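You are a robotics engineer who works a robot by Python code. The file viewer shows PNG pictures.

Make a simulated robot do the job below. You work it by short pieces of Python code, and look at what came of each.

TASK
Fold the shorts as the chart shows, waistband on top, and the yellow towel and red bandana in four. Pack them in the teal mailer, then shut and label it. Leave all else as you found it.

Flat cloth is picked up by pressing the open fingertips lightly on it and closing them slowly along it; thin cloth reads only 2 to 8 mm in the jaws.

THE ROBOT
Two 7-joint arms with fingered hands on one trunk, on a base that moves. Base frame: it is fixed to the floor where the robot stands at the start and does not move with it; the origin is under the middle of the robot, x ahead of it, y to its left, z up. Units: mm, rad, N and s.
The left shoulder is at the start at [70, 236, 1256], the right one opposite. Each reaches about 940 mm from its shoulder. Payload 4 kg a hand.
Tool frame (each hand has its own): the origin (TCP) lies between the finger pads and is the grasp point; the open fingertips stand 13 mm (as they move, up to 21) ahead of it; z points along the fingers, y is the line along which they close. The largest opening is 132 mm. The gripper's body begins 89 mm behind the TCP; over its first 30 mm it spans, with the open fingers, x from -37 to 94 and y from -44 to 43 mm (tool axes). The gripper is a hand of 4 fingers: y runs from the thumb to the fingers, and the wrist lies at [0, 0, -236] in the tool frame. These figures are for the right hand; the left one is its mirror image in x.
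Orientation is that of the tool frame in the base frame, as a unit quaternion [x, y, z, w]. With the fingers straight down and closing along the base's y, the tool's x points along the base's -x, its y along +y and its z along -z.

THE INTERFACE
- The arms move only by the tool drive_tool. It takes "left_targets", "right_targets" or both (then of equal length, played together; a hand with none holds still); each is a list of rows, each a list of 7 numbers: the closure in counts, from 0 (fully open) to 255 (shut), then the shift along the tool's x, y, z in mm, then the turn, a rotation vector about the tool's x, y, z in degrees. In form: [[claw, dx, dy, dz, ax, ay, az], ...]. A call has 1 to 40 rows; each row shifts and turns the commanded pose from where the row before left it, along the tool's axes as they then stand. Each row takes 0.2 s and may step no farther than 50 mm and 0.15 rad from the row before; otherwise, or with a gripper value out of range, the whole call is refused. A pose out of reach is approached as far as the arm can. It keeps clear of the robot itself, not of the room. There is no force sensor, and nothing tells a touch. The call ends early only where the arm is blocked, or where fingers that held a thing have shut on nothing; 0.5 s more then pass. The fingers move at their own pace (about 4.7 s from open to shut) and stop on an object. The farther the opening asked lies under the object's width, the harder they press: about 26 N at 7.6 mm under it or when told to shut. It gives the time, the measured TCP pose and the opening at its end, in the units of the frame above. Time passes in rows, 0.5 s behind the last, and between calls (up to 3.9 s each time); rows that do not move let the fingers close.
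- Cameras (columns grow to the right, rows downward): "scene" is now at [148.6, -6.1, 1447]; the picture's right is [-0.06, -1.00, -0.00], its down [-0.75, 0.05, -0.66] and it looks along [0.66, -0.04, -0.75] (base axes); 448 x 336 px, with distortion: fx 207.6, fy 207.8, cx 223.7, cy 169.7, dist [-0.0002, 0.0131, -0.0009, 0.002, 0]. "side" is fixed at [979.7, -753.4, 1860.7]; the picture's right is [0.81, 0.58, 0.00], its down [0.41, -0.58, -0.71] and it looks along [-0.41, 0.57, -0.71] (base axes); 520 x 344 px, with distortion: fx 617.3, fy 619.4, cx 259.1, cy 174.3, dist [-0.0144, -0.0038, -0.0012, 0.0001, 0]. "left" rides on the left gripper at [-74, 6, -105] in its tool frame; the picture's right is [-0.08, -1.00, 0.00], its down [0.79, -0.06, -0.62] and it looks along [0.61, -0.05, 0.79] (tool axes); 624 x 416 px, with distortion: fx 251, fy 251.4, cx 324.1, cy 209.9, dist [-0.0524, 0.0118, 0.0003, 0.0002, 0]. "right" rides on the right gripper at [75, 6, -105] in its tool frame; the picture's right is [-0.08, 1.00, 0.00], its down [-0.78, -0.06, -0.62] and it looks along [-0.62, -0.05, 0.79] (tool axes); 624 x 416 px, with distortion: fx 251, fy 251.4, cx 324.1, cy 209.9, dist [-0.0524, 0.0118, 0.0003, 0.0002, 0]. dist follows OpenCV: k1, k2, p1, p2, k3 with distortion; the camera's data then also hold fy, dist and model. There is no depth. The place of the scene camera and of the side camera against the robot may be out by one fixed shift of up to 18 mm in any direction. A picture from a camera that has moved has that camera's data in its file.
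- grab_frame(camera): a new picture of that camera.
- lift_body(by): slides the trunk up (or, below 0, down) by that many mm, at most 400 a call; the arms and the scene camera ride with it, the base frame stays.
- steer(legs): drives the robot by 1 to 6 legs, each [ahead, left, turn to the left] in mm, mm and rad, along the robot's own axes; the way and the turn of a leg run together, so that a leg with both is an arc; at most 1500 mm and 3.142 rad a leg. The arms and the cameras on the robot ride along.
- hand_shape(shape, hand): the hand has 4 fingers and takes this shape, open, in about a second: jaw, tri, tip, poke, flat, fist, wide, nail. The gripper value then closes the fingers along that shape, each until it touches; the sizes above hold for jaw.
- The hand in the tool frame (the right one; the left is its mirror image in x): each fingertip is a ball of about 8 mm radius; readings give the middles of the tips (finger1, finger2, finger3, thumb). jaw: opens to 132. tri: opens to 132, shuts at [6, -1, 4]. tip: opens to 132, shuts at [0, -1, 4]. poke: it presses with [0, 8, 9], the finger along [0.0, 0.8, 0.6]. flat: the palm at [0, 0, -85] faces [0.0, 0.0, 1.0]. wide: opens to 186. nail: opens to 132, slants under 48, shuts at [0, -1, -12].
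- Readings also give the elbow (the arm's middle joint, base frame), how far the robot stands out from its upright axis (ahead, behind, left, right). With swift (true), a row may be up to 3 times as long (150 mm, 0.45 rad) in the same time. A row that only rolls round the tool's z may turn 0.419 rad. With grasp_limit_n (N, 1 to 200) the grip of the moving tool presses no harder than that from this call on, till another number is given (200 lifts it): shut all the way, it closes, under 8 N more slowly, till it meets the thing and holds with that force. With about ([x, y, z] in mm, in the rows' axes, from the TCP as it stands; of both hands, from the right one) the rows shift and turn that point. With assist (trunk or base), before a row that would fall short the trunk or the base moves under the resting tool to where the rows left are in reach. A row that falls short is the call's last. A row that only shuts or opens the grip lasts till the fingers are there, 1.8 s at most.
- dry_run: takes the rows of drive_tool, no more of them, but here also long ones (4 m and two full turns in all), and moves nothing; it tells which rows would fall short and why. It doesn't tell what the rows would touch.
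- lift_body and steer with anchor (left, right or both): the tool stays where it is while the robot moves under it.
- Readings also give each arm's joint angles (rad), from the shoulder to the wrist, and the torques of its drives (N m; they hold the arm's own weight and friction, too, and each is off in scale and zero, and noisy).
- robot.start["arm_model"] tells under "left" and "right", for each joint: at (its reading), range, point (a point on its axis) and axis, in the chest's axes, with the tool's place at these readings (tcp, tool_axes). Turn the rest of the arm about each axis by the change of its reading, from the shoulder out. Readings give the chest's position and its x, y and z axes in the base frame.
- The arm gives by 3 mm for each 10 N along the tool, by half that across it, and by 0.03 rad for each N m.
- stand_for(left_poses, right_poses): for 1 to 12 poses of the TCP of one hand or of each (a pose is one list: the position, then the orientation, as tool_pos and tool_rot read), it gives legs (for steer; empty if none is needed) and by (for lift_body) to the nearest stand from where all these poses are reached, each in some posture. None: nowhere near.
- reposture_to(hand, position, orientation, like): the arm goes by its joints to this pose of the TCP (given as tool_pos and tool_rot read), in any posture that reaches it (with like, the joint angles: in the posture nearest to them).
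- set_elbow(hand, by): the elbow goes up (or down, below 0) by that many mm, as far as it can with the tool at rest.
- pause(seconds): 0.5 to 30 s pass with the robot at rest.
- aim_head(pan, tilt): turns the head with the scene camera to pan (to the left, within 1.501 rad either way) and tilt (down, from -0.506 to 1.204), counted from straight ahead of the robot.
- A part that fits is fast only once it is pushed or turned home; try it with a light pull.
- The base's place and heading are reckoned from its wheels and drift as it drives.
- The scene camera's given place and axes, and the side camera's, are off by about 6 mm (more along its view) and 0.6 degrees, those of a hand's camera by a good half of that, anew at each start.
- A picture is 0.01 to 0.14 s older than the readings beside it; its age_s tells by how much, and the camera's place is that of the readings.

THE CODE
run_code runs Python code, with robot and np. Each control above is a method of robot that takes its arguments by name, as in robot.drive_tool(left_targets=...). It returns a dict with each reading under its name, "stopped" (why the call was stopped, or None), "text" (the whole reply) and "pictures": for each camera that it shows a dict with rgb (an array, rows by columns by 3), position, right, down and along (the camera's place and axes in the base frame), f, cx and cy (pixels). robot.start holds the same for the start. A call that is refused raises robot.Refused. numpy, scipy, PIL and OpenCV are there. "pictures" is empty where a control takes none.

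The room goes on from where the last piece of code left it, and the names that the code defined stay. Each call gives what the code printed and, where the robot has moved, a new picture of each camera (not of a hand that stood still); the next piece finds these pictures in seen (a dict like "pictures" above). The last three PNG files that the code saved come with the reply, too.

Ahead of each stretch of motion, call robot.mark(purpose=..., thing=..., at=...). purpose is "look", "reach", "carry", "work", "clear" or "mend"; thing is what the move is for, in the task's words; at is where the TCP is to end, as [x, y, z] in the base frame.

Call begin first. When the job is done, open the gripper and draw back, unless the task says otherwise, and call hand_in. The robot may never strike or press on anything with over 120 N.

Request:
begin()

```text
The code runs in /workdir/runs/start0.
t: 0.0
left_tool_pos: [520.1, 351.1, 1019.1]
left_tool_rot: [-0.001, 1.0, 0.001, -0.003]
left_gripper_width: 131.9
left_shape: jaw
left_fingertips: [[-23.1, 74.0, 5.0], [0.1, 74.2, 4.0], [22.4, 73.7, 4.5], [-0.6, -77.0, 3.8]]
left_joint angles: [-0.796, 2.328, 0.665, 1.812, -1.175, 0.421, -2.295]
left_joint torques: [23.96, 4.1, 9.37, -1.96, -0.02, -0.09, -0.06]
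left_elbow: [267.9, 475.0, 1415.0]
right_tool_pos: [435.6, -440.6, 1050.6]
right_tool_rot: [0.001, 1.0, -0.003, -0.004]
right_gripper_width: 131.9
right_shape: jaw
right_fingertips: [[22.9, 73.7, 4.4], [0.6, 74.4, 4.2], [-23.1, 73.6, 4.9], [-0.1, -75.6, 4.3]]
right_joint angles: [-0.293, 2.251, 0.141, 2.0, -1.089, 0.49, 0.705]
right_joint torques: [12.03, 10.65, 7.91, -4.29, -0.03, -0.03, -0.1]
right_elbow: [164.0, -503.1, 1459.1]
trunk travel left (down, up): [-735.0, 205.0]
robot x, y, heading: [-0.2, 0.4, 0.001]
stands out: [620.0, 290.0, 560.0, 590.0]
chest position: [3.8, -0.3, 1255.9]
chest axes: [[1.0, 0.0, -0.003], [0.0, 1.0, 0.0002], [0.003, -0.0002, 1.0]]
head pan, tilt: [-0.061, 0.843]
at 0 s; pictures: scene, right, left, side
```

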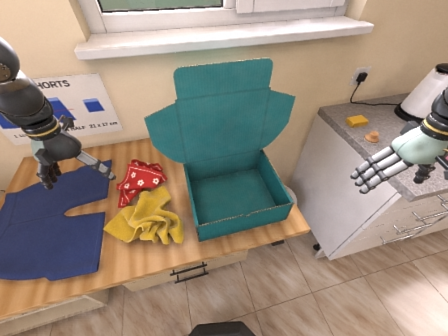

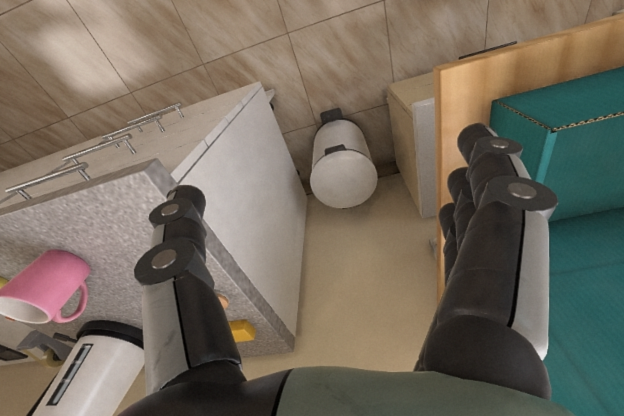

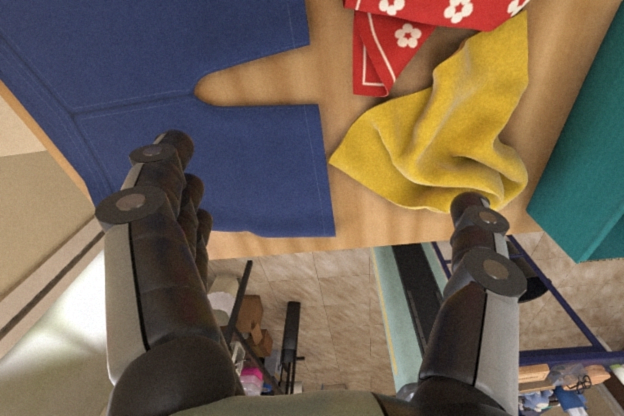

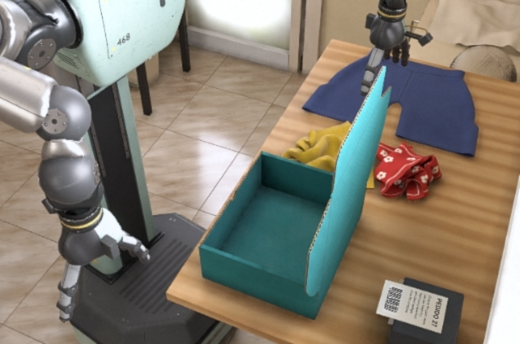

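```python
import numpy as np, cv2
from PIL import Image
print(robot.start.keys())
for k,v in robot.start['pictures'].items():
    print(k,{a:(b if a!='rgb' else b.shape) for a,b in v.items()})
print(robot.start['arm_model'])
print(robot.start['text'])
def up(img,name,s=3,box=None):
    if box is not None:
        x0,y0,x1,y1=box; img=img[y0:y1,x0:x1]
    Image.fromarray(cv2.resize(img,None,fx=s,fy=s,interpolation=cv2.INTER_CUBIC)).save(name)
P=robot.start['pictures']
up(P['scene']['rgb'],'a.png',3)
up(P['side']['rgb'],'b.png',3)
print([m for m in dir(robot) if not m.startswith('_')])
```

```text
dict_keys(['stopped', 'text', 't', 'left_tool_pos', 'left_tool_rot', 'left_gripper_width', 'left_shape', 'left_fingertips', 'left_joint angles', 'left_joint torques', 'left_elbow', 'right_tool_pos', 'right_tool_rot', 'right_gripper_width', 'right_shape', 'right_fingertips', 'right_joint angles', 'right_joint torques', 'right_elbow', 'trunk travel left (down, up)', 'robot x, y, heading', 'stands out', 'chest position', 'chest axes', 'head pan, tilt', 'pictures', 'arm_model'])
scene {'position': array([ 148.6,   -6.1, 1447. ]), 'right': array([-6.120e-02, -9.981e-01, -1.000e-04]), 'down': array([-0.747 ,  0.0459, -0.6632]), 'along': array([ 0.662 , -0.0406, -0.7484]), 'f': 207.6, 'cx': 223.7, 'cy': 169.7, 'fy': 207.8, 'dist': array([-0.0002,  0.0131, -0.0009,  0.002 ,  0.    ]), 'model': 'radial', 'age_s': 0.047, 'rgb': (336, 448, 3)}
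right {'position': array([ 361.3, -433.7, 1156.3]), 'right': array([ 0.0785,  0.9969, -0.0054]), 'down': array([ 0.7893, -0.0589,  0.6111]), 'along': array([ 0.6089, -0.0522, -0.7915]), 'f': 251.0, 'cx': 324.1, 'cy': 209.9, 'fy': 251.4, 'dist': array([-0.0524,  0.0118,  0.0003,  0.0002,  0.    ]), 'model': 'radial', 'age_s': 0.05, 'rgb': (416, 624, 3)}
left {'position': array([ 595.3,  357.9, 1123.8]), 'right': array([ 0.0787, -0.9969, -0.0023]), 'down': array([-0.7824, -0.0632,  0.6196]), 'along': array([-0.6178, -0.0469, -0.7849]), 'f': 251.0, 'cx': 324.1, 'cy': 209.9, 'fy': 251.4, 'dist': array([-0.0524,  0.0118,  0.0003,  0.0002,  0.    ]), 'model': 'radial', 'age_s': 0.04, 'rgb': (416, 624, 3)}
side {'position': array([ 979.7, -753.4, 1860.7]), 'right': array([0.8125, 0.5829, 0.    ]), 'down': array([ 0.413 , -0.5756, -0.7058]), 'along': array([-0.4114,  0.5735, -0.7084]), 'f': 617.3, 'cx': 259.1, 'cy': 174.3, 'fy': 619.4, 'dist': array([-0.0144, -0.0038, -0.0012,  0.0001,  0.    ]), 'model': 'radial', 'age_s': 0.058, 'rgb': (344, 520, 3)}
{'left': {'at': [-0.79535, 2.32827, 0.66584, 1.81148, -1.17391, 0.42045, -2.29441], 'range': [[-1.15192, 2.96706], [-0.40143, 2.56563], [-2.56563, 2.56563], [0.03491, 2.51327], [-1.46608, 1.46608], [-2.00713, 2.00713], [-3.00197, 3.00197]], 'point': [[66.2, 162.6, 0.4], [66.2, 235.8, 0.4], [117.2, 311.5, 50.7], [263.5, 474.9, 160.3], [489.5, 329.9, 74.3], [513.6, 351.2, 2.8], [513.6, 351.3, -52.2]], 'axis': [[0.0, -1.0, 0.0002], [0.7022, -0.0002, -0.712], [-0.4892, -0.7267, -0.4822], [0.0269, 0.5401, -0.8412], [-0.6828, -0.6046, -0.41], [-0.6629, 0.7487, 0.0], [-0.0015, -0.0013, 1.0]], 'slides': [False, False, False, False, False, False, False], 'tcp': [513.9, 351.5, -233.6], 'tool_axes': [[-1.0, -0.0011, -0.0015], [-0.0011, 1.0,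 0.0013], [0.0015, 0.0013, -1.0]]}, 'right': {'at': [-0.29391, 2.25078, 0.1419, 2.0005, -1.08839, 0.49009, 0.70529], 'range': [[-1.15192, 2.96706], [-0.40143, 2.56563], [-2.56563, 2.56563], [0.03491, 2.51327], [-1.46608, 1.46608], [-2.00713, 2.00713], [-3.00197, 3.00197]], 'point': [[66.2, -162.0, 0.5], [66.2, -235.2, 0.5], [85.0, -316.2, 63.3], [159.6, -502.5, 204.2], [406.1, -410.1, 103.3], [429.9, -438.7, 34.2], [429.8, -439.0, -20.8]], 'axis': [[0.0, -1.0, 0.0002], [-0.958, 0.0001, 0.2867], [0.1803, -0.7775, 0.6025], [0.0852, 0.6226, 0.7779], [0.5721, -0.6698, 0.4734], [0.7622, 0.6473, -0.0052], [-0.002, -0.0057, -1.0]], 'slides': [False, False, False, False, False, False, False], 'tcp': [429.4, -440.0, -202.2], 'tool_axes': [[-1.0, 0.0012, 0.002], [0.0011, 1.0, -0.0057], [-0.002, -0.0057, -1.0]]}}
t: 0.0
left_tool_pos: [520.1, 351.1, 1019.1]
left_tool_rot: [-0.001, 1.0, 0.001, -0.003]
left_gripper_width: 131.9
left_shape: jaw
left_fingertips: [[-23.1, 74.0, 5.0], [0.1, 74.2, 4.0], [22.4, 73.7, 4.5], [-0.6, -77.0, 3.8]]
left_joint angles: [-0.796, 2.328, 0.665, 1.812, -1.175, 0.421, -2.295]
left_joint torques: [23.96, 4.1, 9.37, -1.96, -0.02, -0.09, -0.06]
left_elbow: [267.9, 475.0, 1415.0]
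right_tool_pos: [435.6, -440.6, 1050.6]
right_tool_rot: [0.001, 1.0, -0.003, -0.004]
right_gripper_width: 131.9
right_shape: jaw
right_fingertips: [[22.9, 73.7, 4.4], [0.6, 74.4, 4.2], [-23.1, 73.6, 4.9], [-0.1, -75.6, 4.3]]
right_joint angles: [-0.293, 2.251, 0.141, 2.0, -1.089, 0.49, 0.705]
right_joint torques: [12.03, 10.65, 7.91, -4.29, -0.03, -0.03, -0.1]
right_elbow: [164.0, -503.1, 1459.1]
trunk travel left (down, up): [-735.0, 205.0]
robot x, y, heading: [-0.2, 0.4, 0.001]
stands out: [620.0, 290.0, 560.0, 590.0]
chest position: [3.8, -0.3, 1255.9]
chest axes: [[1.0, 0.0, -0.003], [0.0, 1.0, 0.0002], [0.003, -0.0002, 1.0]]
head pan, tilt: [-0.061, 0.843]
['Refused', 'start']
at 0 s; pictures: a.png, b.png
```

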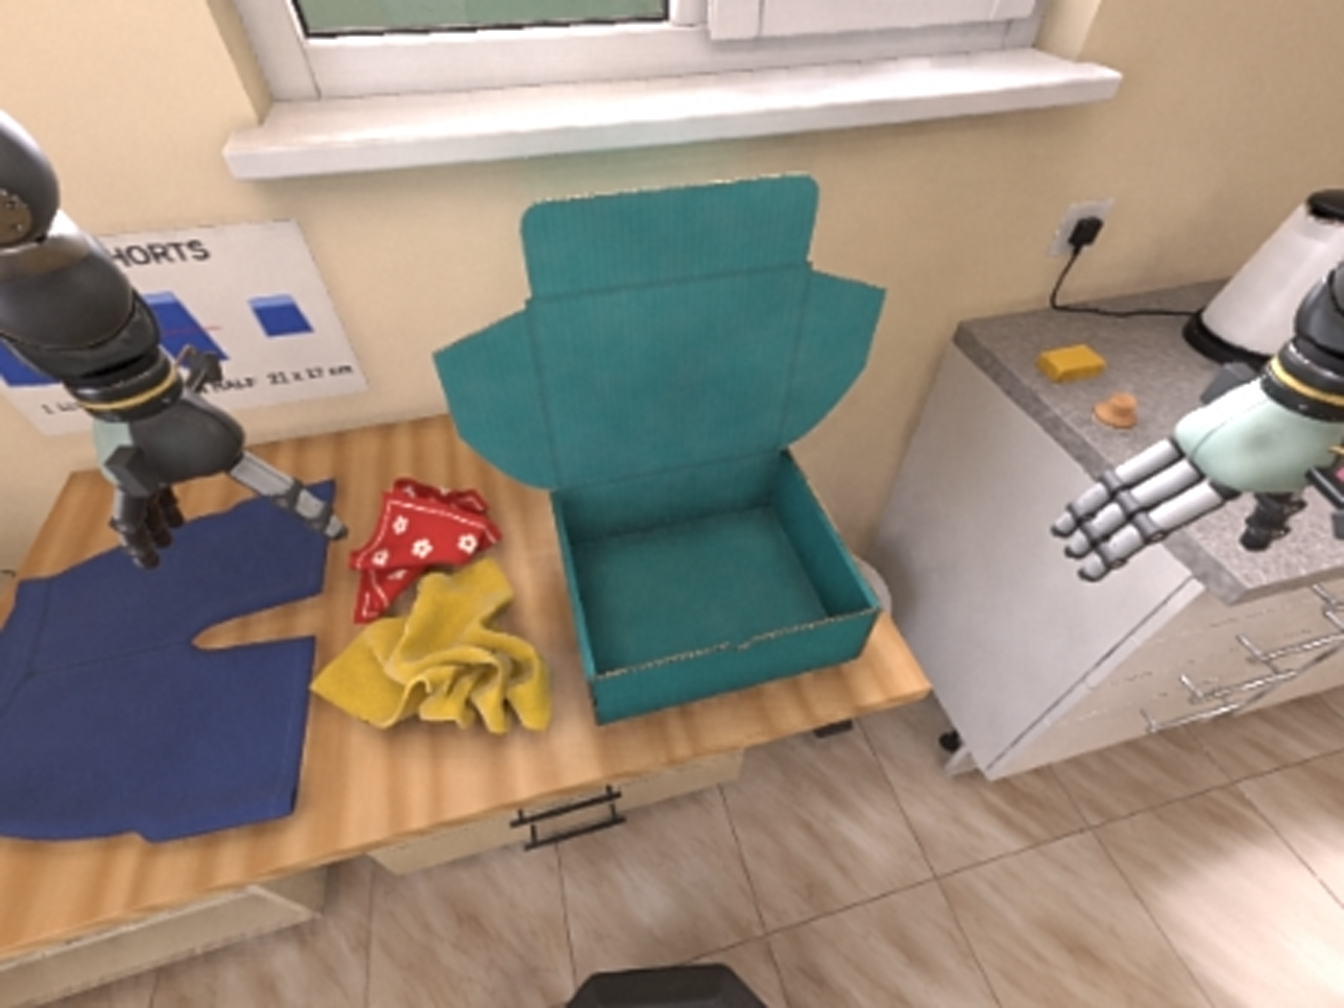

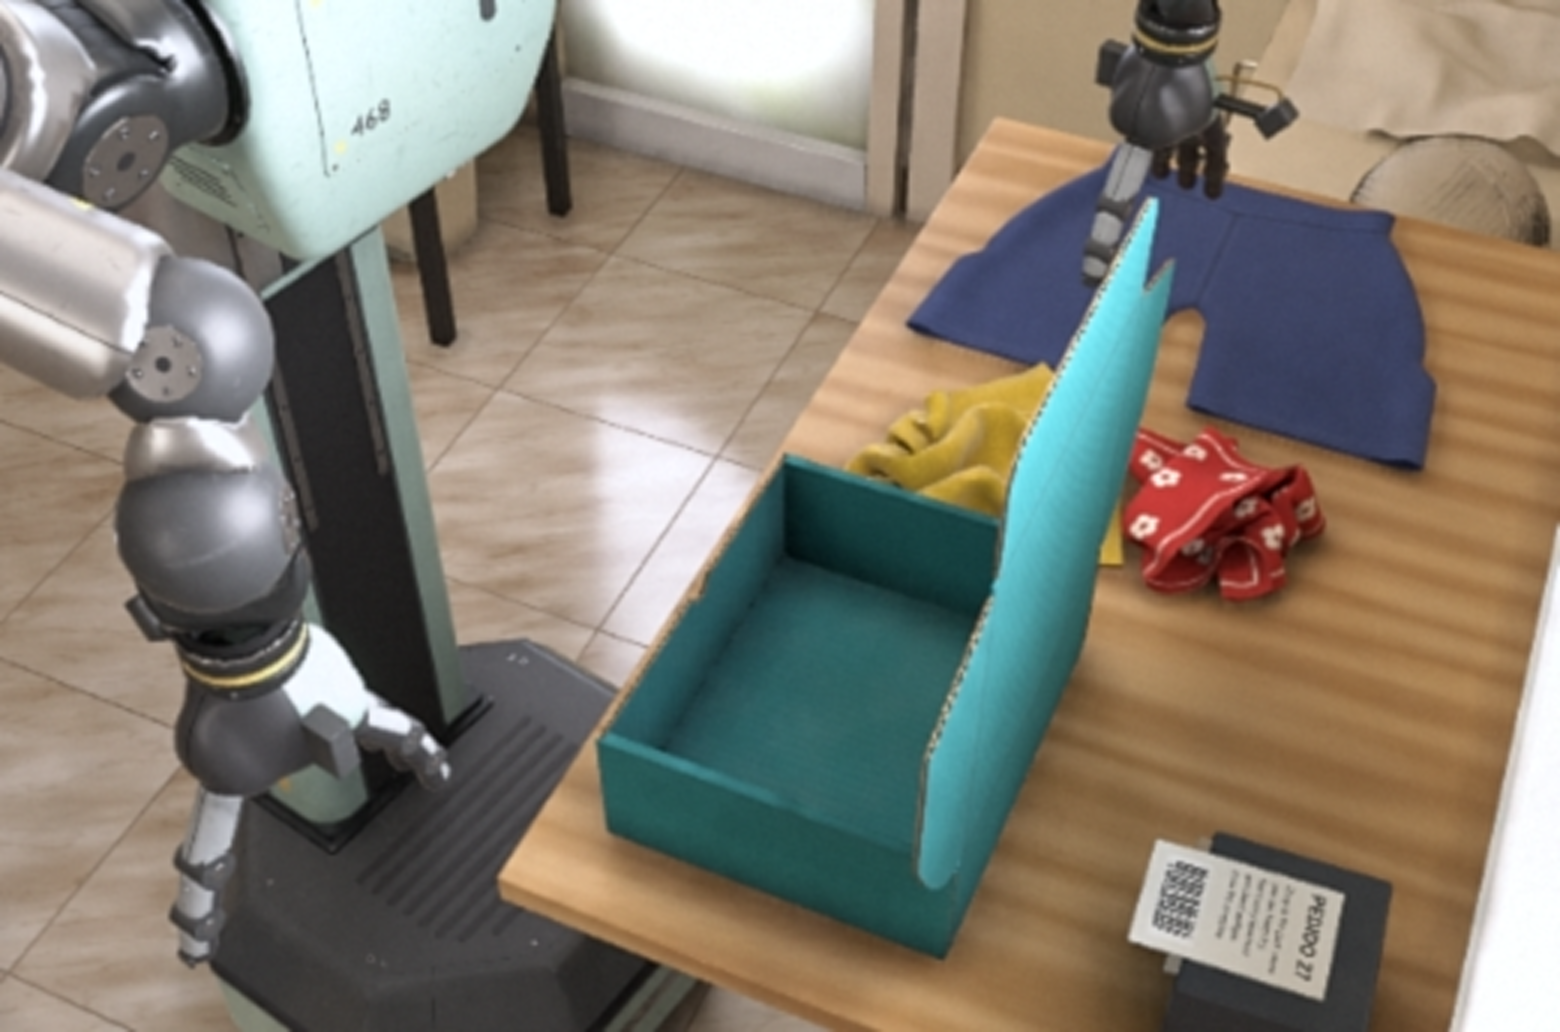

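```python
from scipy.spatial.transform import Rotation as Rot
np.set_printoptions(precision=1,suppress=True,linewidth=160)
def KD(c):
    return np.array([[c['f'],0,c['cx']],[0,c['fy'],c['cy']],[0,0,1.]]),np.array(c['dist'],float)
def ray(c,u,v):
    K,D=KD(c)
    p=cv2.undistortPointsIter(np.array([[[u,v]]],float),K,D,None,None,(3,100,1e-9))[0,0]
    d=p[0]*np.array(c['right'])+p[1]*np.array(c['down'])+np.array(c['along'])
    return np.array(c['position'],float),d/np.linalg.norm(d)
def onz(c,u,v,z):
    o,d=ray(c,u,v); return o+d*(z-o[2])/d[2]
def proj(c,X):
    X=np.atleast_2d(X).astype(float)-c['position']
    Y=np.stack([X@c['right'],X@c['down'],X@c['along']],1)
    K,D=KD(c)
    return cv2.projectPoints(Y.reshape(-1,1,3),np.zeros(3),np.zeros(3),K,D)[0].reshape(-1,2)
def tri(*obs):
    A=np.zeros((3,3));b=np.zeros(3);rs=[]
    for c,u,v in obs:
        o,d=ray(c,u,v);M=np.eye(3)-np.outer(d,d);A+=M;b+=M@o;rs.append((o,d))
    X=np.linalg.solve(A,b)
    return X,[round(float(np.linalg.norm(np.cross(X-o,d))),1) for o,d in rs]
def s3(u,v,s=3): return ((u+.5)/s-.5,(v+.5)/s-.5)
sc,sd,L,R=P['scene'],P['side'],P['left'],P['right']
print('table corner',tri((sc,*s3(930,688)),(sd,*s3(500,878)),(R,434,66)))
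print('shorts near hem',tri((sc,*s3(293,812)),(sd,*s3(908,324)),(L,335,236)))
print('shorts far hem',tri((sc,*s3(334,480)),(sd,*s3(1424,468))))
print('shorts far inner',tri((sc,*s3(323,591)),(sd,*s3(1188,405)),(L,309,44)))
print('crotch',tri((sc,*s3(192,642)),(sd,*s3(1188,309)),(L,194,91)))
print('box FL top',tri((sc,*s3(594,678)),(sd,*s3(785,455))))
print('box FR top',tri((sc,*s3(879,606)),(sd,*s3(600,738)),(R,550,130)))
print('box FR bot',tri((sc,*s3(862,655)),(sd,*s3(608,830)),(R,492,100)))
print('box BR top',tri((sc,*s3(788,450)),(sd,*s3(953,865))))
print('lid top L',tri((sc,*s3(530,205)),(sd,*s3(1152,200))))
print('wing L',tri((sc,*s3(433,355)),(sd,*s3(1172,260))))
up(L['rgb'],'a.png',2);up(R['rgb'],'b.png',2)
```

```text
table corner (array([ 421.7, -299.3,  825. ]), [7.9, 7.0, 12.8])
shorts near hem (array([338.9, 322.8, 853.4]), [3.0, 5.3, 3.4])
shorts far hem (array([771.4, 421.5, 839.9]), [3.3, 3.3])
shorts far inner (array([579.6, 372.8, 847.8]), [1.1, 6.8, 6.2])
crotch (array([523.8, 494. , 842.9]), [1.9, 2.7, 3.1])
box FL top (array([406.8,  49.4, 939.7]), [2.8, 2.8])
box FR top (array([ 461.3, -226. ,  932.5]), [5.2, 2.2, 6.1])
box FR bot (array([ 460.1, -230.4,  836.9]), [5.4, 4.2, 8.0])
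box BR top (array([ 692.5, -177.4,  933.6]), [2.3, 2.3])
lid top L (array([ 645. ,   73.8, 1246.4]), [2.1, 2.1])
wing L (array([ 623.6,  176.4, 1131.5]), [2.9, 2.9])
at 0 s; pictures: a.png, b.png
```

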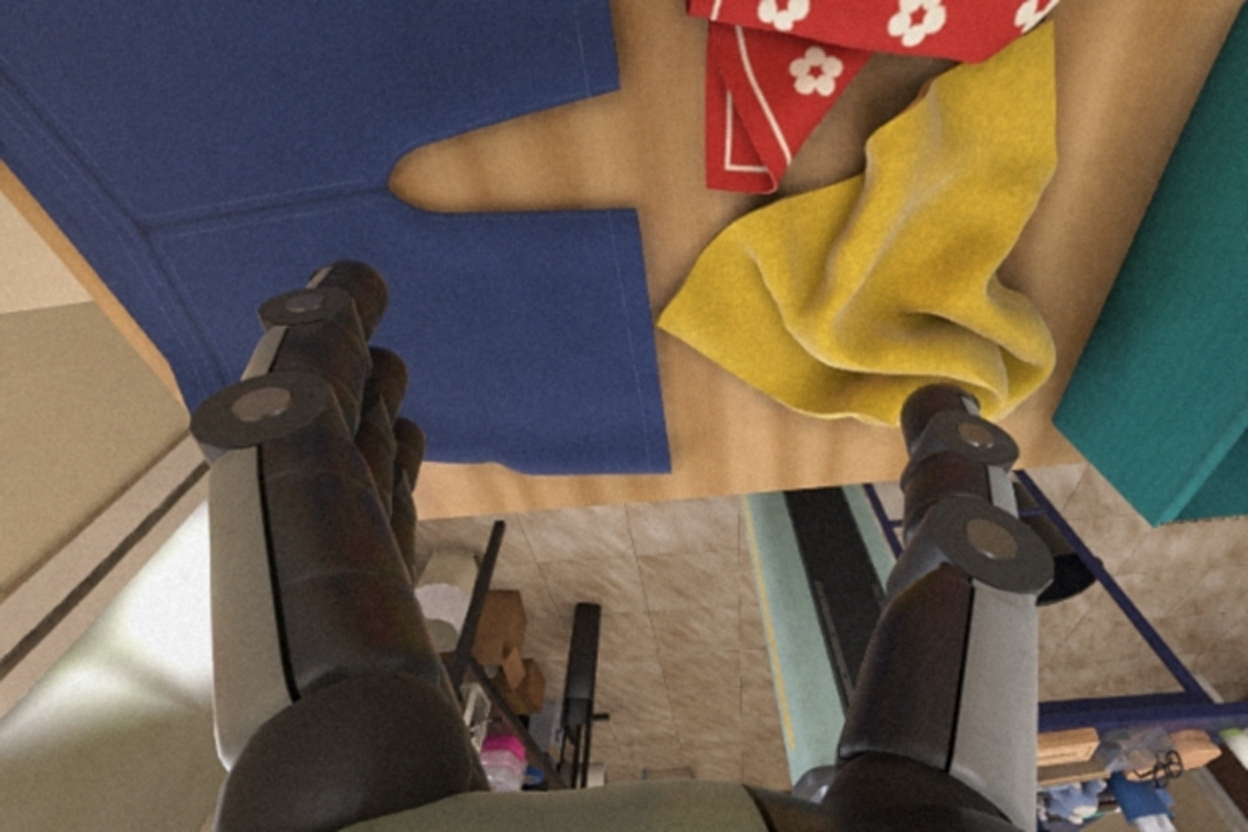

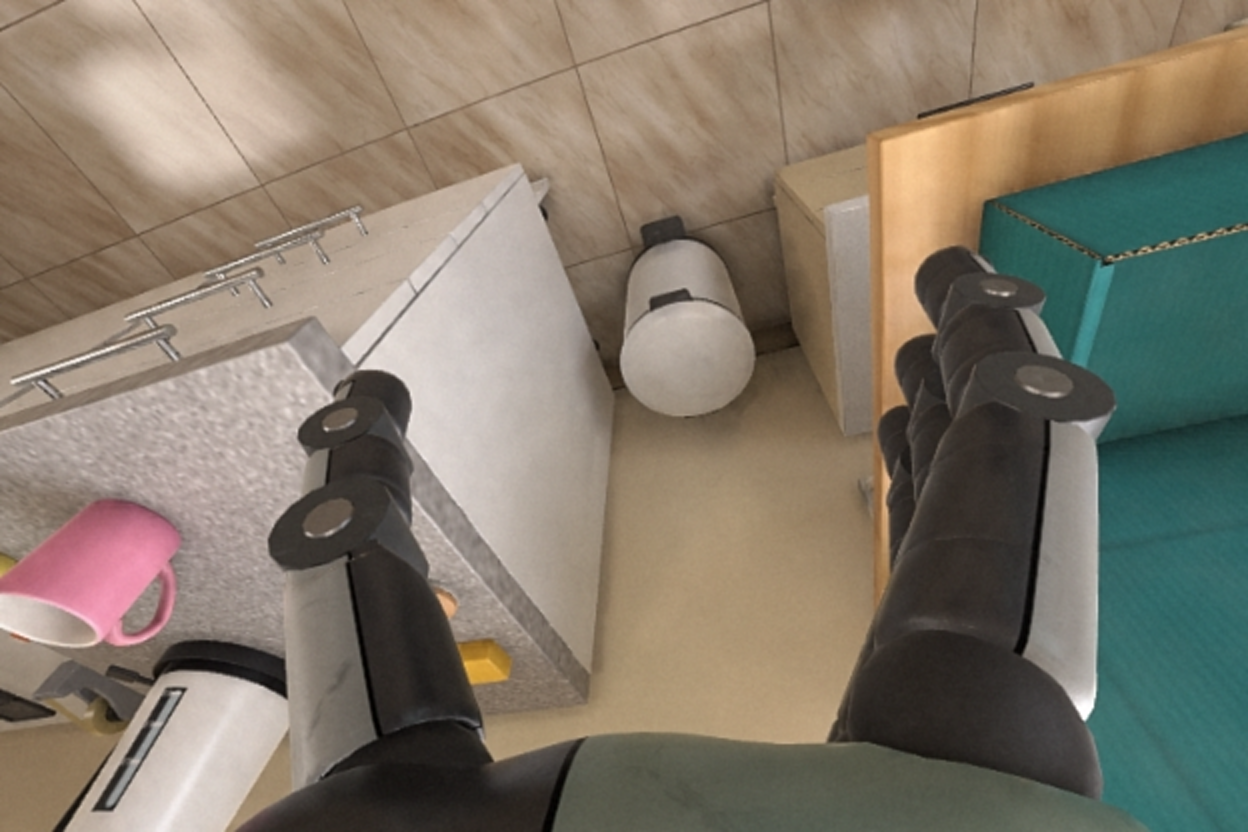

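```python
def ortho(c,z,xr,yr,res=1.0,grid=50,name=None,pts=None,T=None):
    # picture: up = +x, left = +y ; T optional (origin xy, angle) of a local frame
    xs=np.arange(xr[1],xr[0],-res);ys=np.arange(yr[1],yr[0],-res)
    X,Y=np.meshgrid(xs,ys,indexing='ij')
    Q=np.stack([X.ravel(),Y.ravel(),np.full(X.size,z)],1)
    if T is not None: Q=T(Q)
    Z=(Q-c['position'])@c['along']
    uv=proj(c,Q); uv[Z<5]=-100
    im=cv2.remap(c['rgb'],uv[:,0].reshape(X.shape).astype('f4'),uv[:,1].reshape(X.shape).astype('f4'),cv2.INTER_CUBIC).copy()
    if grid:
        ov=im.copy()
        for x in np.arange(np.ceil(xr[0]/grid)*grid,xr[1],grid):
            r=int(round((xr[1]-x)/res));cv2.line(ov,(0,r),(im.shape[1],r),(255,255,255),1)
        for y in np.arange(np.ceil(yr[0]/grid)*grid,yr[1],grid):
            r=int(round((yr[1]-y)/res));cv2.line(ov,(r,0),(r,im.shape[0]),(255,255,255),1)
        im=cv2.addWeighted(im,.75,ov,.25,0)
        for x in np.arange(np.ceil(xr[0]/grid)*grid,xr[1],grid):
            r=int(round((xr[1]-x)/res));cv2.putText(im,str(int(x)),(2,r-2),0,.45,(0,255,0),1,cv2.LINE_AA)
        for y in np.arange(np.ceil(yr[0]/grid)*grid,yr[1],grid):
            r=int(round((yr[1]-y)/res));cv2.putText(im,str(int(y)),(r+2,12),0,.45,(0,255,0),1,cv2.LINE_AA)
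    if pts is not None:
        for p in pts: cv2.circle(im,(int(round((yr[1]-p[1])/res)),int(round((xr[1]-p[0])/res))),4,(255,0,255),1,cv2.LINE_AA)
    if name: Image.fromarray(im).save(name)
    return im
ortho(sc,840,(150,1100),(-400,950),name='a.png');ortho(sd,840,(150,1100),(-400,950),name='b.png');_=ortho(L,840,(150,1100),(-400,950),name='c.png')
```

```text
at 0 s; pictures: a.png, b.png, c.png
```

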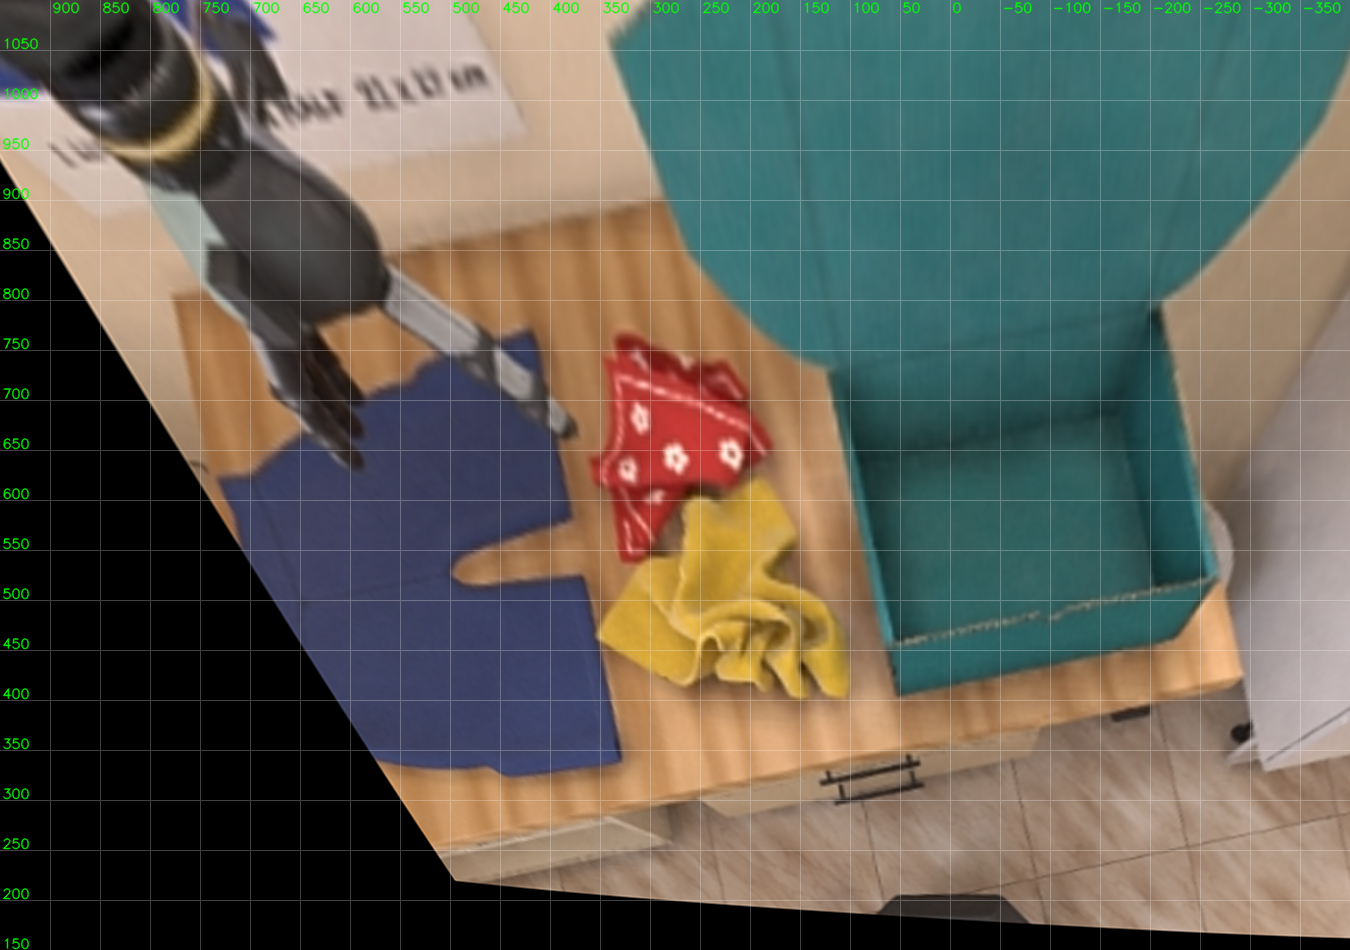

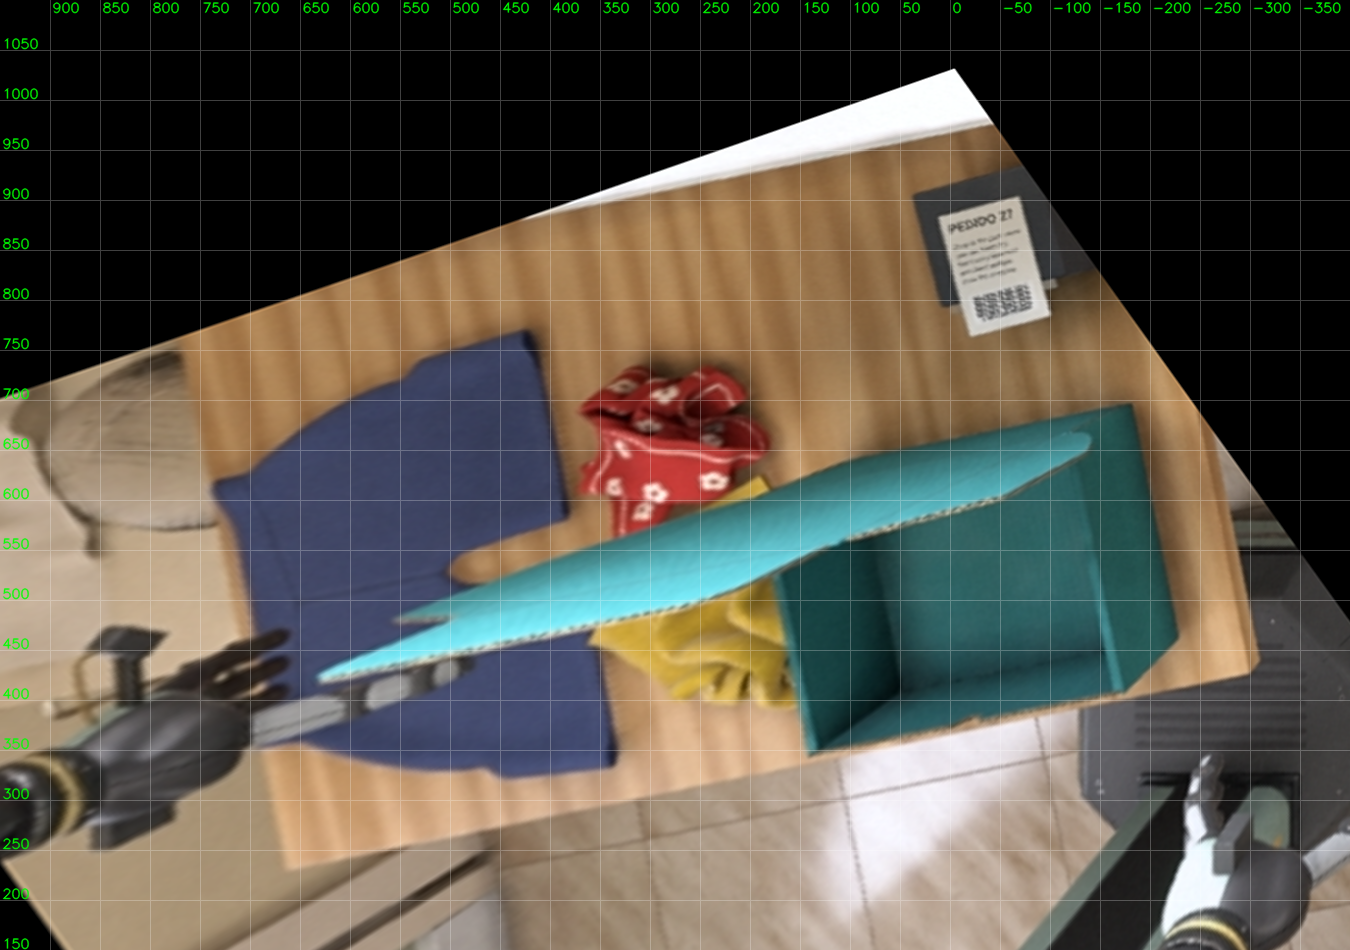

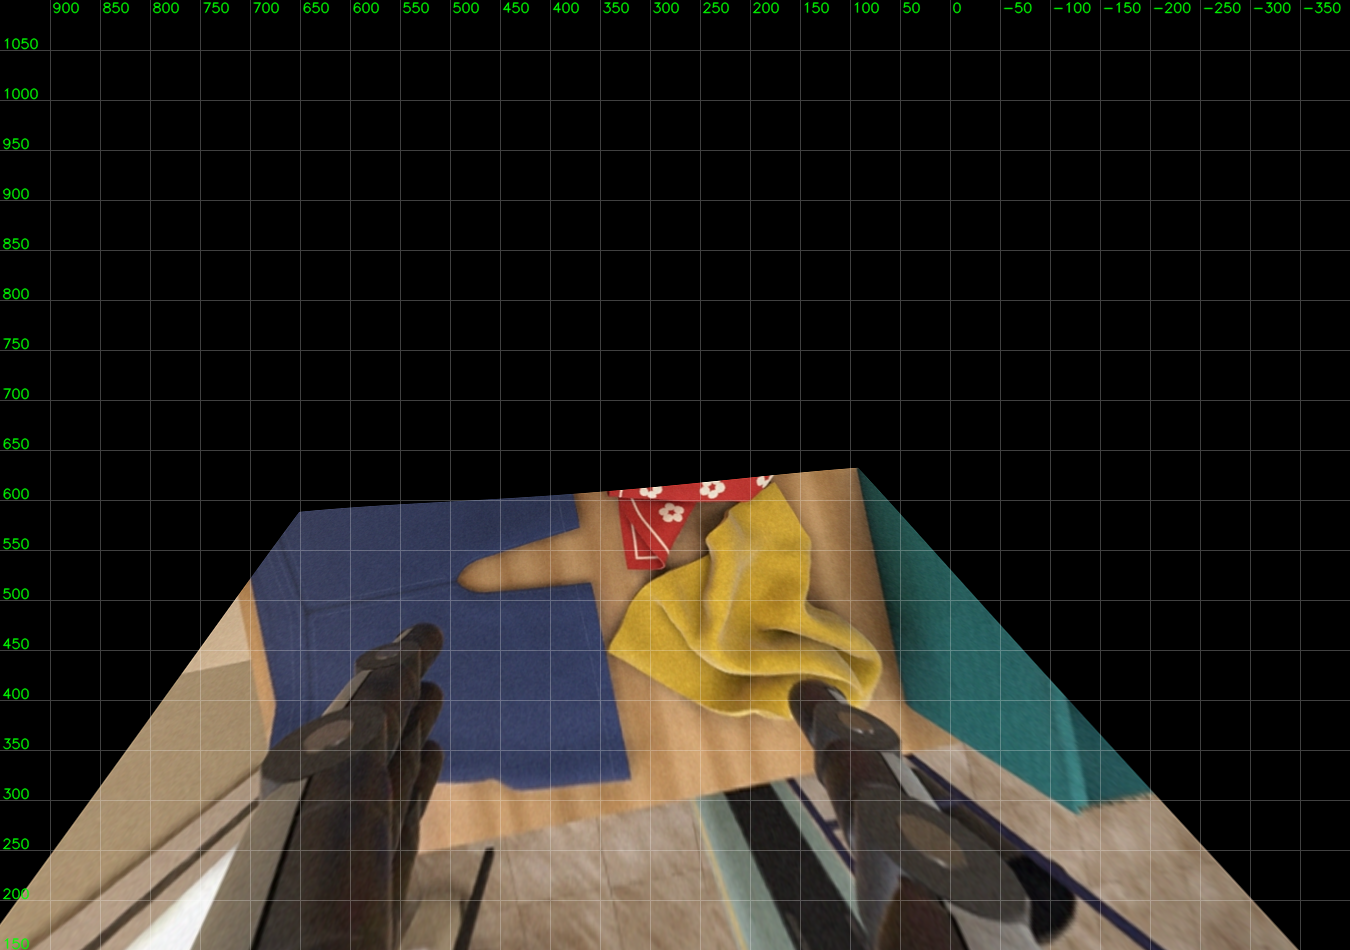

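```python
A=0.206
def B2T(p):
    p=np.array(p,float);q=p.copy();q[...,0]=p[...,0]*np.cos(A)+p[...,1]*np.sin(A);q[...,1]=-p[...,0]*np.sin(A)+p[...,1]*np.cos(A);return q
def T2B(p):
    p=np.array(p,float);q=p.copy();q[...,0]=p[...,0]*np.cos(A)-p[...,1]*np.sin(A);q[...,1]=p[...,0]*np.sin(A)+p[...,1]*np.cos(A);return q
for n,uv in dict(chair1=(442,342),chair2=(560,212),door=(870,215),door2=(565,140),basefront=(615,688)).items():
    print(n,B2T(onz(sd,*s3(*uv),0)))
for n,uv in dict(cabL=(320,915),cabL2=(100,975),drawer=(395,873),drawer2=(738,778)).items():
    print(n,B2T(onz(sc,*s3(*uv),0)),B2T(onz(sc,*s3(*uv),600)))
ortho(sd,0,(-700,900),(-400,1700),res=2,grid=100,name='a.png',T=T2B)
ortho(sd,840,(300,1000),(-450,700),name='b.png',T=T2B)
up(sc['rgb'],'c.png',8,(0,65,130,150))
```

```text
chair1 [-591.   911.7   -0. ]
chair2 [-587.1 1290.8    0. ]
door [-100.9 1496.2    0. ]
door2 [-683.4 1485.8    0. ]
basefront [-17.7 396.1   0. ]
cabL [538.8 575.    0. ] [375.2 321.5 600. ]
cabL2 [553.6 950.5   0. ] [383.8 541.3 600. ]
drawer [574.3 435.3   0. ] [396.  239.7 600. ]
drawer2 [ 566.4 -304.9    0. ] [ 391.4 -193.6  600. ]
at 0 s; pictures: a.png, b.png, c.png
```

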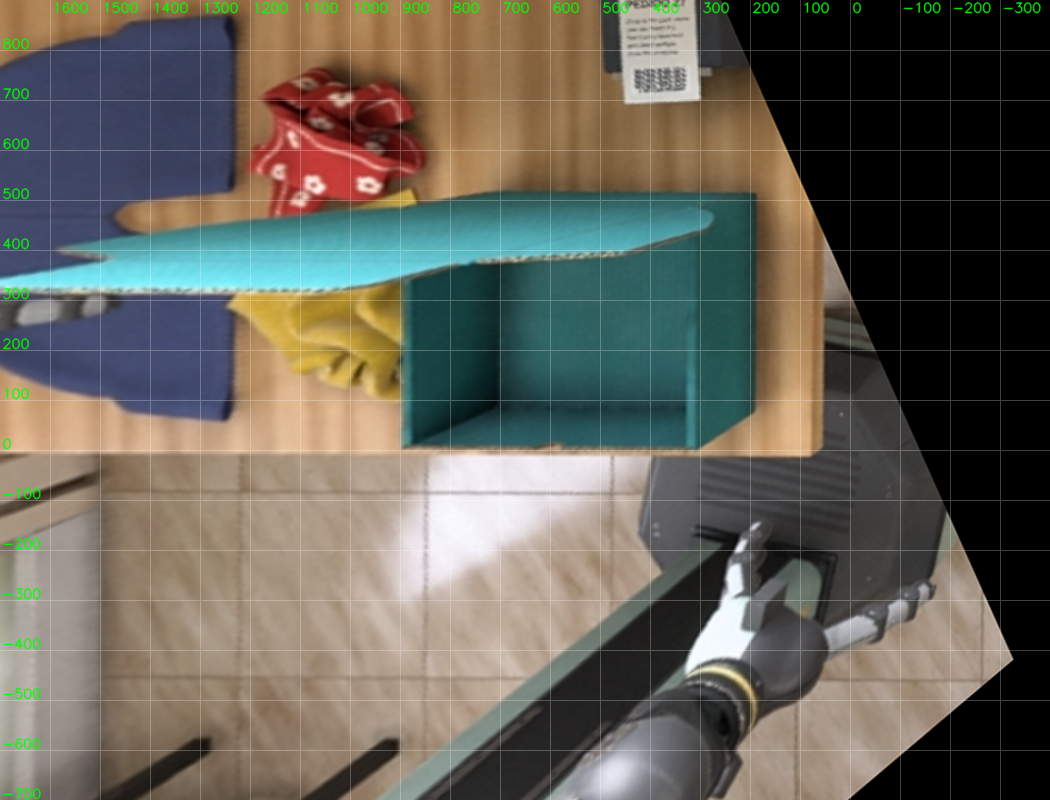

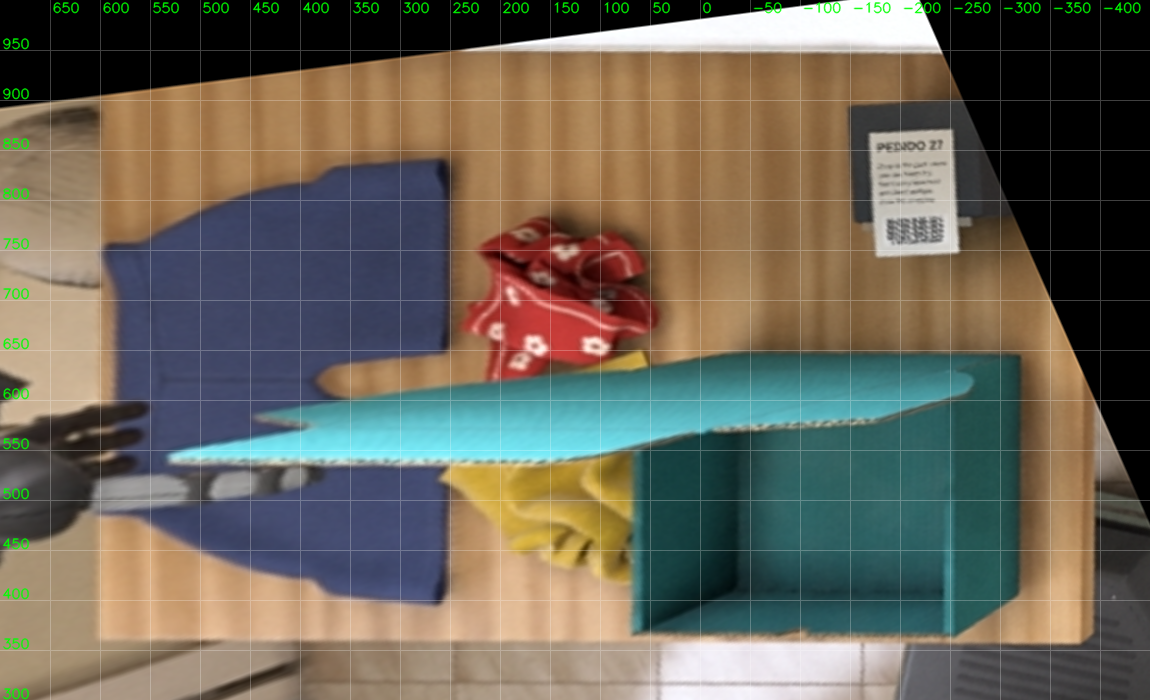

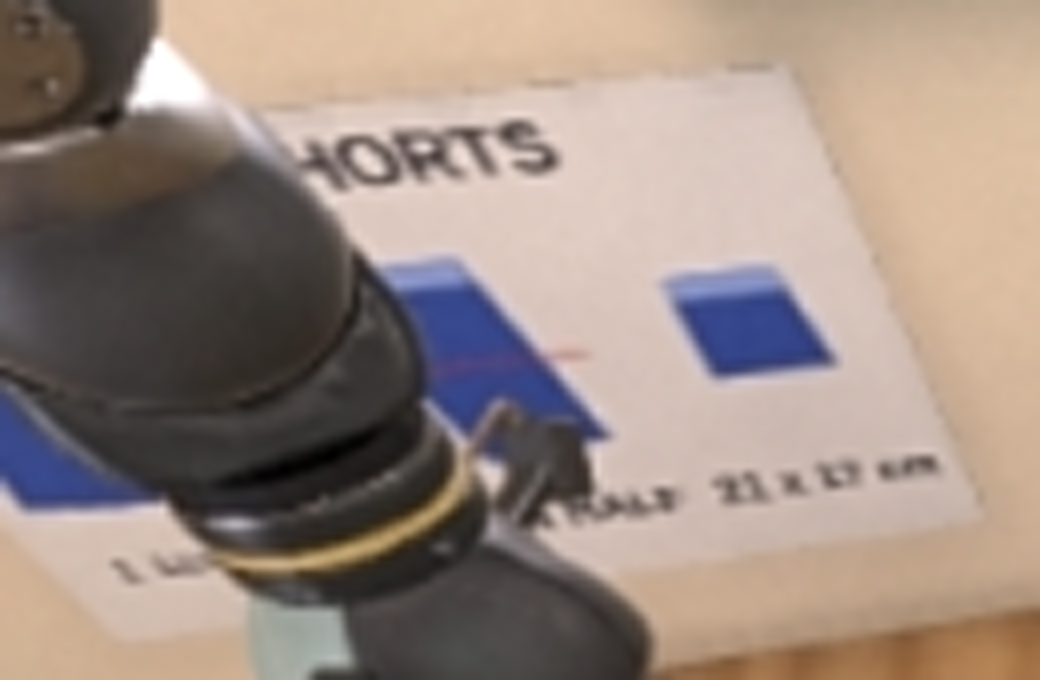

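```python
from scipy.optimize import least_squares
AM=robot.start['arm_model']
def fk(h,q,full=False):
    m=AM[h];Rm=np.eye(3);t=np.zeros(3);pts=[]
    for i in range(7):
        p=np.array(m['point'][i]);a=np.array(m['axis'][i]);a=a/np.linalg.norm(a)
        pts.append(Rm@p+t)
        Ri=Rot.from_rotvec(a*(q[i]-m['at'][i])).as_matrix()
        t=Rm@(p-Ri@p)+t;Rm=Rm@Ri
    tcp=Rm@np.array(m['tcp'])+t;Rt=Rm@np.array(m['tool_axes']).T
    return (tcp,Rt,np.array(pts)) if full else (tcp,Rt)
def ik(h,p,Rt,q0=None,margin=0.05):
    m=AM[h];rg=np.array(m['range']);lo=rg[:,0]+margin;hi=rg[:,1]-margin
    q0=np.clip(m['at'] if q0 is None else q0,lo+1e-3,hi-1e-3)
    def f(q):
        a,b=fk(h,q);return np.r_[a-p,200*Rot.from_matrix(b@Rt.T).as_rotvec(),0.5*(q-q0)]
    s=least_squares(f,q0,bounds=(lo,hi),max_nfev=80)
    return s.x,np.linalg.norm(s.fun[:3]),np.linalg.norm(s.fun[3:6])/200
RD=np.diag([-1.,1,-1])
def Rz(d): return Rot.from_euler('z',d,degrees=True).as_matrix()
def Rx(d): return Rot.from_euler('x',d,degrees=True).as_matrix()
def Ry(d): return Rot.from_euler('y',d,degrees=True).as_matrix()
np.set_printoptions(precision=2,suppress=True,linewidth=160)
for zc in (1256,1150):
  for x in (300,350,450,650,700,740,780):
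    for y in (-200,-120):
        q,e,er=ik('right',np.array([x,y,855-zc]),Rz(-45)@RD)
        print(zc,x,y,q,round(e,1),round(er,3),fk('right',q,True)[2][3]+[0,0,zc])
```

```text
1256 300 -200 [-1.1   2.52  0.57  2.46 -0.77 -0.22  2.32] 8.0 0.051 [ 337.79 -425.   1365.48]
1256 300 -120 [-1.1   2.52  0.65  2.46 -0.68 -0.16  2.34] 37.1 0.194 [ 338.22 -423.32 1367.31]
1256 350 -200 [-1.1   2.52  0.61  2.35 -0.78 -0.15  2.26] 7.4 0.041 [ 338.01 -424.2  1366.33]
1256 350 -120 [-1.1   2.52  0.68  2.38 -0.69 -0.12  2.29] 36.8 0.186 [ 338.33 -422.77 1367.97]
1256 450 -200 [-1.1   2.52  0.63  2.09 -0.75  0.03  2.08] 16.2 0.086 [ 338.11 -423.77 1366.8 ]
1256 450 -120 [-1.1   2.52  0.69  2.15 -0.67 -0.    2.15] 45.3 0.218 [ 338.38 -422.51 1368.28]
1256 650 -200 [-1.1   2.52  0.59  1.72 -0.54  0.18  1.86] 72.7 0.312 [ 337.93 -424.5  1366.  ]
1256 650 -120 [-1.1   2.52  0.66  1.81 -0.5   0.12  1.94] 100.7 0.396 [ 338.26 -423.14 1367.53]
1256 700 -200 [-1.1   2.52  0.58  1.66 -0.49  0.19  1.84] 94.8 0.377 [ 337.88 -424.7  1365.79]
1256 700 -120 [-1.1   2.52  0.65  1.74 -0.46  0.13  1.91] 122.5 0.449 [ 338.22 -423.31 1367.33]
1256 740 -200 [-1.1   2.52  0.58  1.61 -0.44  0.19  1.82] 114.6 0.427 [ 337.84 -424.82 1365.66]
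1256 740 -120 [-1.1   2.52  0.64  1.7  -0.42  0.14  1.89] 142.0 0.491 [ 338.19 -423.42 1367.2 ]
1256 780 -200 [-1.1   2.52  0.57  1.57 -0.41  0.19  1.81] 136.3 0.476 [ 337.82 -424.91 1365.57]
1256 780 -120 [-1.1   2.52  0.64  1.65 -0.39  0.14  1.87] 163.2 0.533 [ 338.17 -423.51 1367.09]
1150 300 -200 [-1.1   2.37  1.07  2.46 -1.22  0.2   2.41] 19.1 0.113 [ 312.6  -456.79 1259.36]
1150 300 -120 [-1.1   2.52  1.12  2.46 -1.09  0.19  2.57] 17.3 0.114 [ 337.92 -415.83 1273.8 ]
1150 350 -200 [-0.81  2.52  0.71  2.46 -0.9   0.14  2.4 ] 0.0 0.0 [ 293.83 -422.17 1337.29]
1150 350 -120 [-1.1   2.52  1.12  2.42 -1.11  0.12  2.53] 10.0 0.07 [ 337.93 -415.85 1273.76]
1150 450 -200 [-0.97  2.52  0.84  2.11 -1.03  0.24  2.16] 0.0 0.0 [ 321.74 -419.78 1299.81]
1150 450 -120 [-1.1   2.52  1.05  2.14 -1.06  0.18  2.26] 16.2 0.111 [ 338.26 -416.65 1271.84]
1150 650 -200 [-1.1   2.52  0.87  1.62 -0.9   0.3   1.8 ] 37.1 0.238 [ 338.67 -419.33 1266.77]
1150 650 -120 [-1.1   2.52  0.91  1.73 -0.8   0.23  1.92] 59.4 0.346 [ 338.64 -418.63 1267.95]
1150 700 -200 [-1.1   2.52  0.83  1.55 -0.8   0.3   1.77] 54.4 0.325 [ 338.66 -419.94 1265.81]
1150 700 -120 [-1.1   2.52  0.88  1.66 -0.71  0.23  1.88] 77.6 0.419 [ 338.67 -419.18 1267.02]
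1150 740 -200 [-1.1   2.52  0.8   1.51 -0.71  0.29  1.75] 70.8 0.393 [ 338.64 -420.44 1265.07]
1150 740 -120 [-1.1   2.52  0.85  1.61 -0.65  0.23  1.86] 94.7 0.476 [ 338.67 -419.6  1266.34]
1150 780 -200 [-1.1   2.52  0.78  1.47 -0.64  0.28  1.74] 89.6 0.459 [ 338.6  -420.9  1264.41]
1150 780 -120 [-1.1   2.52  0.83  1.57 -0.58  0.22  1.84] 114.1 0.532 [ 338.66 -419.99 1265.74]
at 0 s; pictures: none, as the robot has not moved
```

```python
rng=np.random.default_rng(0)
def ikm(h,p,Rt,n=8,margin=0.05):
    rg=np.array(AM[h]['range']);out=[]
    for i in range(n):
        q0=rng.uniform(rg[:,0],rg[:,1])
        q,e,er=ik(h,p,Rt,q0,margin)
        out.append((e+200*er,q))
    out.sort(key=lambda a:a[0]);return out
import time;t0=time.time()
for zc in (1256,1400):
  for x in (350,500,650,740):
    for y in (-160,):
        o=ikm('right',np.array([x,y,855-zc]),Rz(-45)@RD)
        for e,q in o[:4]: print(zc,x,y,q,round(e,1),fk('right',q,True)[2][3]+[0,0,zc])
print(time.time()-t0)
def quat(Rm): return Rot.from_matrix(Rm).as_quat().tolist()
for u,v in ((835,275),(750,575),(405,275)):
    p=T2B([u,v,855.]).tolist()
    try: print(u,v,robot.stand_for(right_poses=[p+quat(Rz(11.8-90)@RD)])['text'])
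    except Exception as e: print(e)
```

```text
1256 350 -160 [ 1.45  0.7  -1.77  2.28 -1.42 -0.25  2.35] 0.0 [ 348.03 -436.9  1216.99]
1256 350 -160 [-1.1   2.52  0.65  2.37 -0.74 -0.13  2.28] 44.1 [ 338.2  -423.41 1367.21]
1256 350 -160 [ 2.92  2.52  2.45  2.46  0.63 -1.75 -0.52] 103.0 [  25.39 -422.58  965.17]
1256 350 -160 [ 2.1  -0.27 -2.52  2.46 -0.77 -0.39 -2.95] 110.7 [ 363.91 -126.22 1402.01]
1256 500 -160 [ 1.45  0.6  -1.67  1.73 -1.42 -0.13  1.92] 0.0 [ 368.62 -404.24 1216.02]
1256 500 -160 [-1.1   2.52  0.66  2.02 -0.67  0.07  2.05] 77.2 [ 338.25 -423.17 1367.49]
1256 500 -160 [ 1.89 -0.35  2.52  1.58  1.04  0.33  2.81] 93.6 [ 389.44 -132.89 1338.5 ]
1256 500 -160 [ 1.89 -0.35  2.52  1.58  1.04  0.33  2.81] 93.6 [ 389.44 -132.89 1338.5 ]
1256 650 -160 [ 1.8   0.13 -2.52  1.14 -0.78  0.55  1.92] 0.0 [ 409.48 -263.56 1311.57]
1256 650 -160 [ 0.68 -0.04 -0.25  1.22  0.39 -1.92 -0.94] 0.0 [ 309.17 -215.08 1007.05]
1256 650 -160 [ 0.92 -0.14  0.38  0.75 -1.42 -1.96  0.49] 12.0 [ 359.57 -198.4  1071.43]
1256 650 -160 [ 1.33 -0.   -0.55  0.08 -1.42 -1.04  0.7 ] 32.4 [ 410.1  -218.62 1200.53]
1256 740 -160 [ 1.2  -0.04 -0.09  0.26 -0.56 -1.44 -0.16] 0.1 [ 401.76 -219.33 1162.57]
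1256 740 -160 [ 1.52 -0.08 -2.52  0.36 -0.98  0.8   1.54] 21.1 [ 409.24 -188.24 1214.14]
1256 740 -160 [ 1.52 -0.08 -2.52  0.36 -0.98  0.8   1.54] 21.1 [ 409.23 -188.21 1214.1 ]
1256 740 -160 [ 1.36 -0.34  2.52  0.08 -1.42  1.91  1.25] 209.2 [ 387.66 -137.86 1162.37]
1400 350 -160 [ 0.92  0.69 -1.57  1.94 -1.33 -0.61  1.96] 0.0 [ 295.77 -432.88 1227.62]
1400 350 -160 [ 1.25  0.62 -2.01  1.97 -1.07 -0.47  2.07] 0.0 [ 345.55 -415.46 1294.94]
1400 350 -160 [ 2.92  2.52  2.52  2.14 -0.44 -1.35  0.48] 86.6 [  26.79 -423.86 1109.81]
1400 350 -160 [ 2.92  2.52  2.36  2.19  0.25 -1.48 -0.09] 88.9 [  23.24 -420.86 1108.38]
1400 500 -160 [ 0.9   0.5  -1.25  1.39 -1.42 -0.55  1.54] 0.0 [ 323.09 -376.24 1211.33]
1400 500 -160 [ 1.18  0.51 -1.72  1.46 -1.19 -0.29  1.7 ] 0.0 [ 358.69 -379.11 1276.35]
1400 500 -160 [ 1.43  0.43 -2.14  1.51 -0.94 -0.09  1.87] 0.0 [ 387.26 -356.08 1337.41]
1400 500 -160 [ 1.55 -0.35  2.52  1.31  0.85  0.22  2.91] 70.6 [ 398.1  -132.91 1368.05]
1400 650 -160 [ 0.67 -0.14 -0.11  0.82  0.51 -1.49 -1.12] 0.0 [ 303.57 -183.54 1150.19]
1400 650 -160 [ 0.65 -0.12 -0.12  0.85  0.36 -1.51 -0.98] 0.0 [ 299.2  -191.13 1144.69]
1400 650 -160 [ 1.31  0.05 -2.16  0.55 -1.01  0.34  1.47] 0.0 [ 398.7  -225.98 1295.47]
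1400 650 -160 [ 1.34  0.05 -2.24  0.59 -0.96  0.39  1.53] 0.1 [ 400.6  -228.21 1301.5 ]
1400 740 -160 [ 1.03 -0.1  -0.06  0.18 -0.   -1.13 -0.67] 35.4 [ 379.7  -200.23 1251.6 ]
1400 740 -160 [ 1.26 -0.08 -2.52  0.26 -0.71  0.64  1.65] 53.3 [ 387.28 -190.32 1271.79]
1400 740 -160 [ 1.35 -0.22  2.52  0.54  0.54  0.54  2.95] 71.2 [ 396.   -176.55 1303.21]
1400 740 -160 [ 1.35 -0.22  2.52  0.54  0.54  0.54  2.95] 71.2 [ 396.   -176.55 1303.22]
3.051285982131958
835 275 legs: [[150.0, 300.0, 0.0], [0.0, 0.0, 0.524]]
by: 0.0
750 575 legs: [[75.0, 600.0, 0.0], [0.0, 0.0, 0.262]]
by: 0.0
405 275 legs: [[75.0, 75.0, 0.0], [0.0, 0.0, 0.262]]
by: 0.0
at 0 s; pictures: scene, side
```

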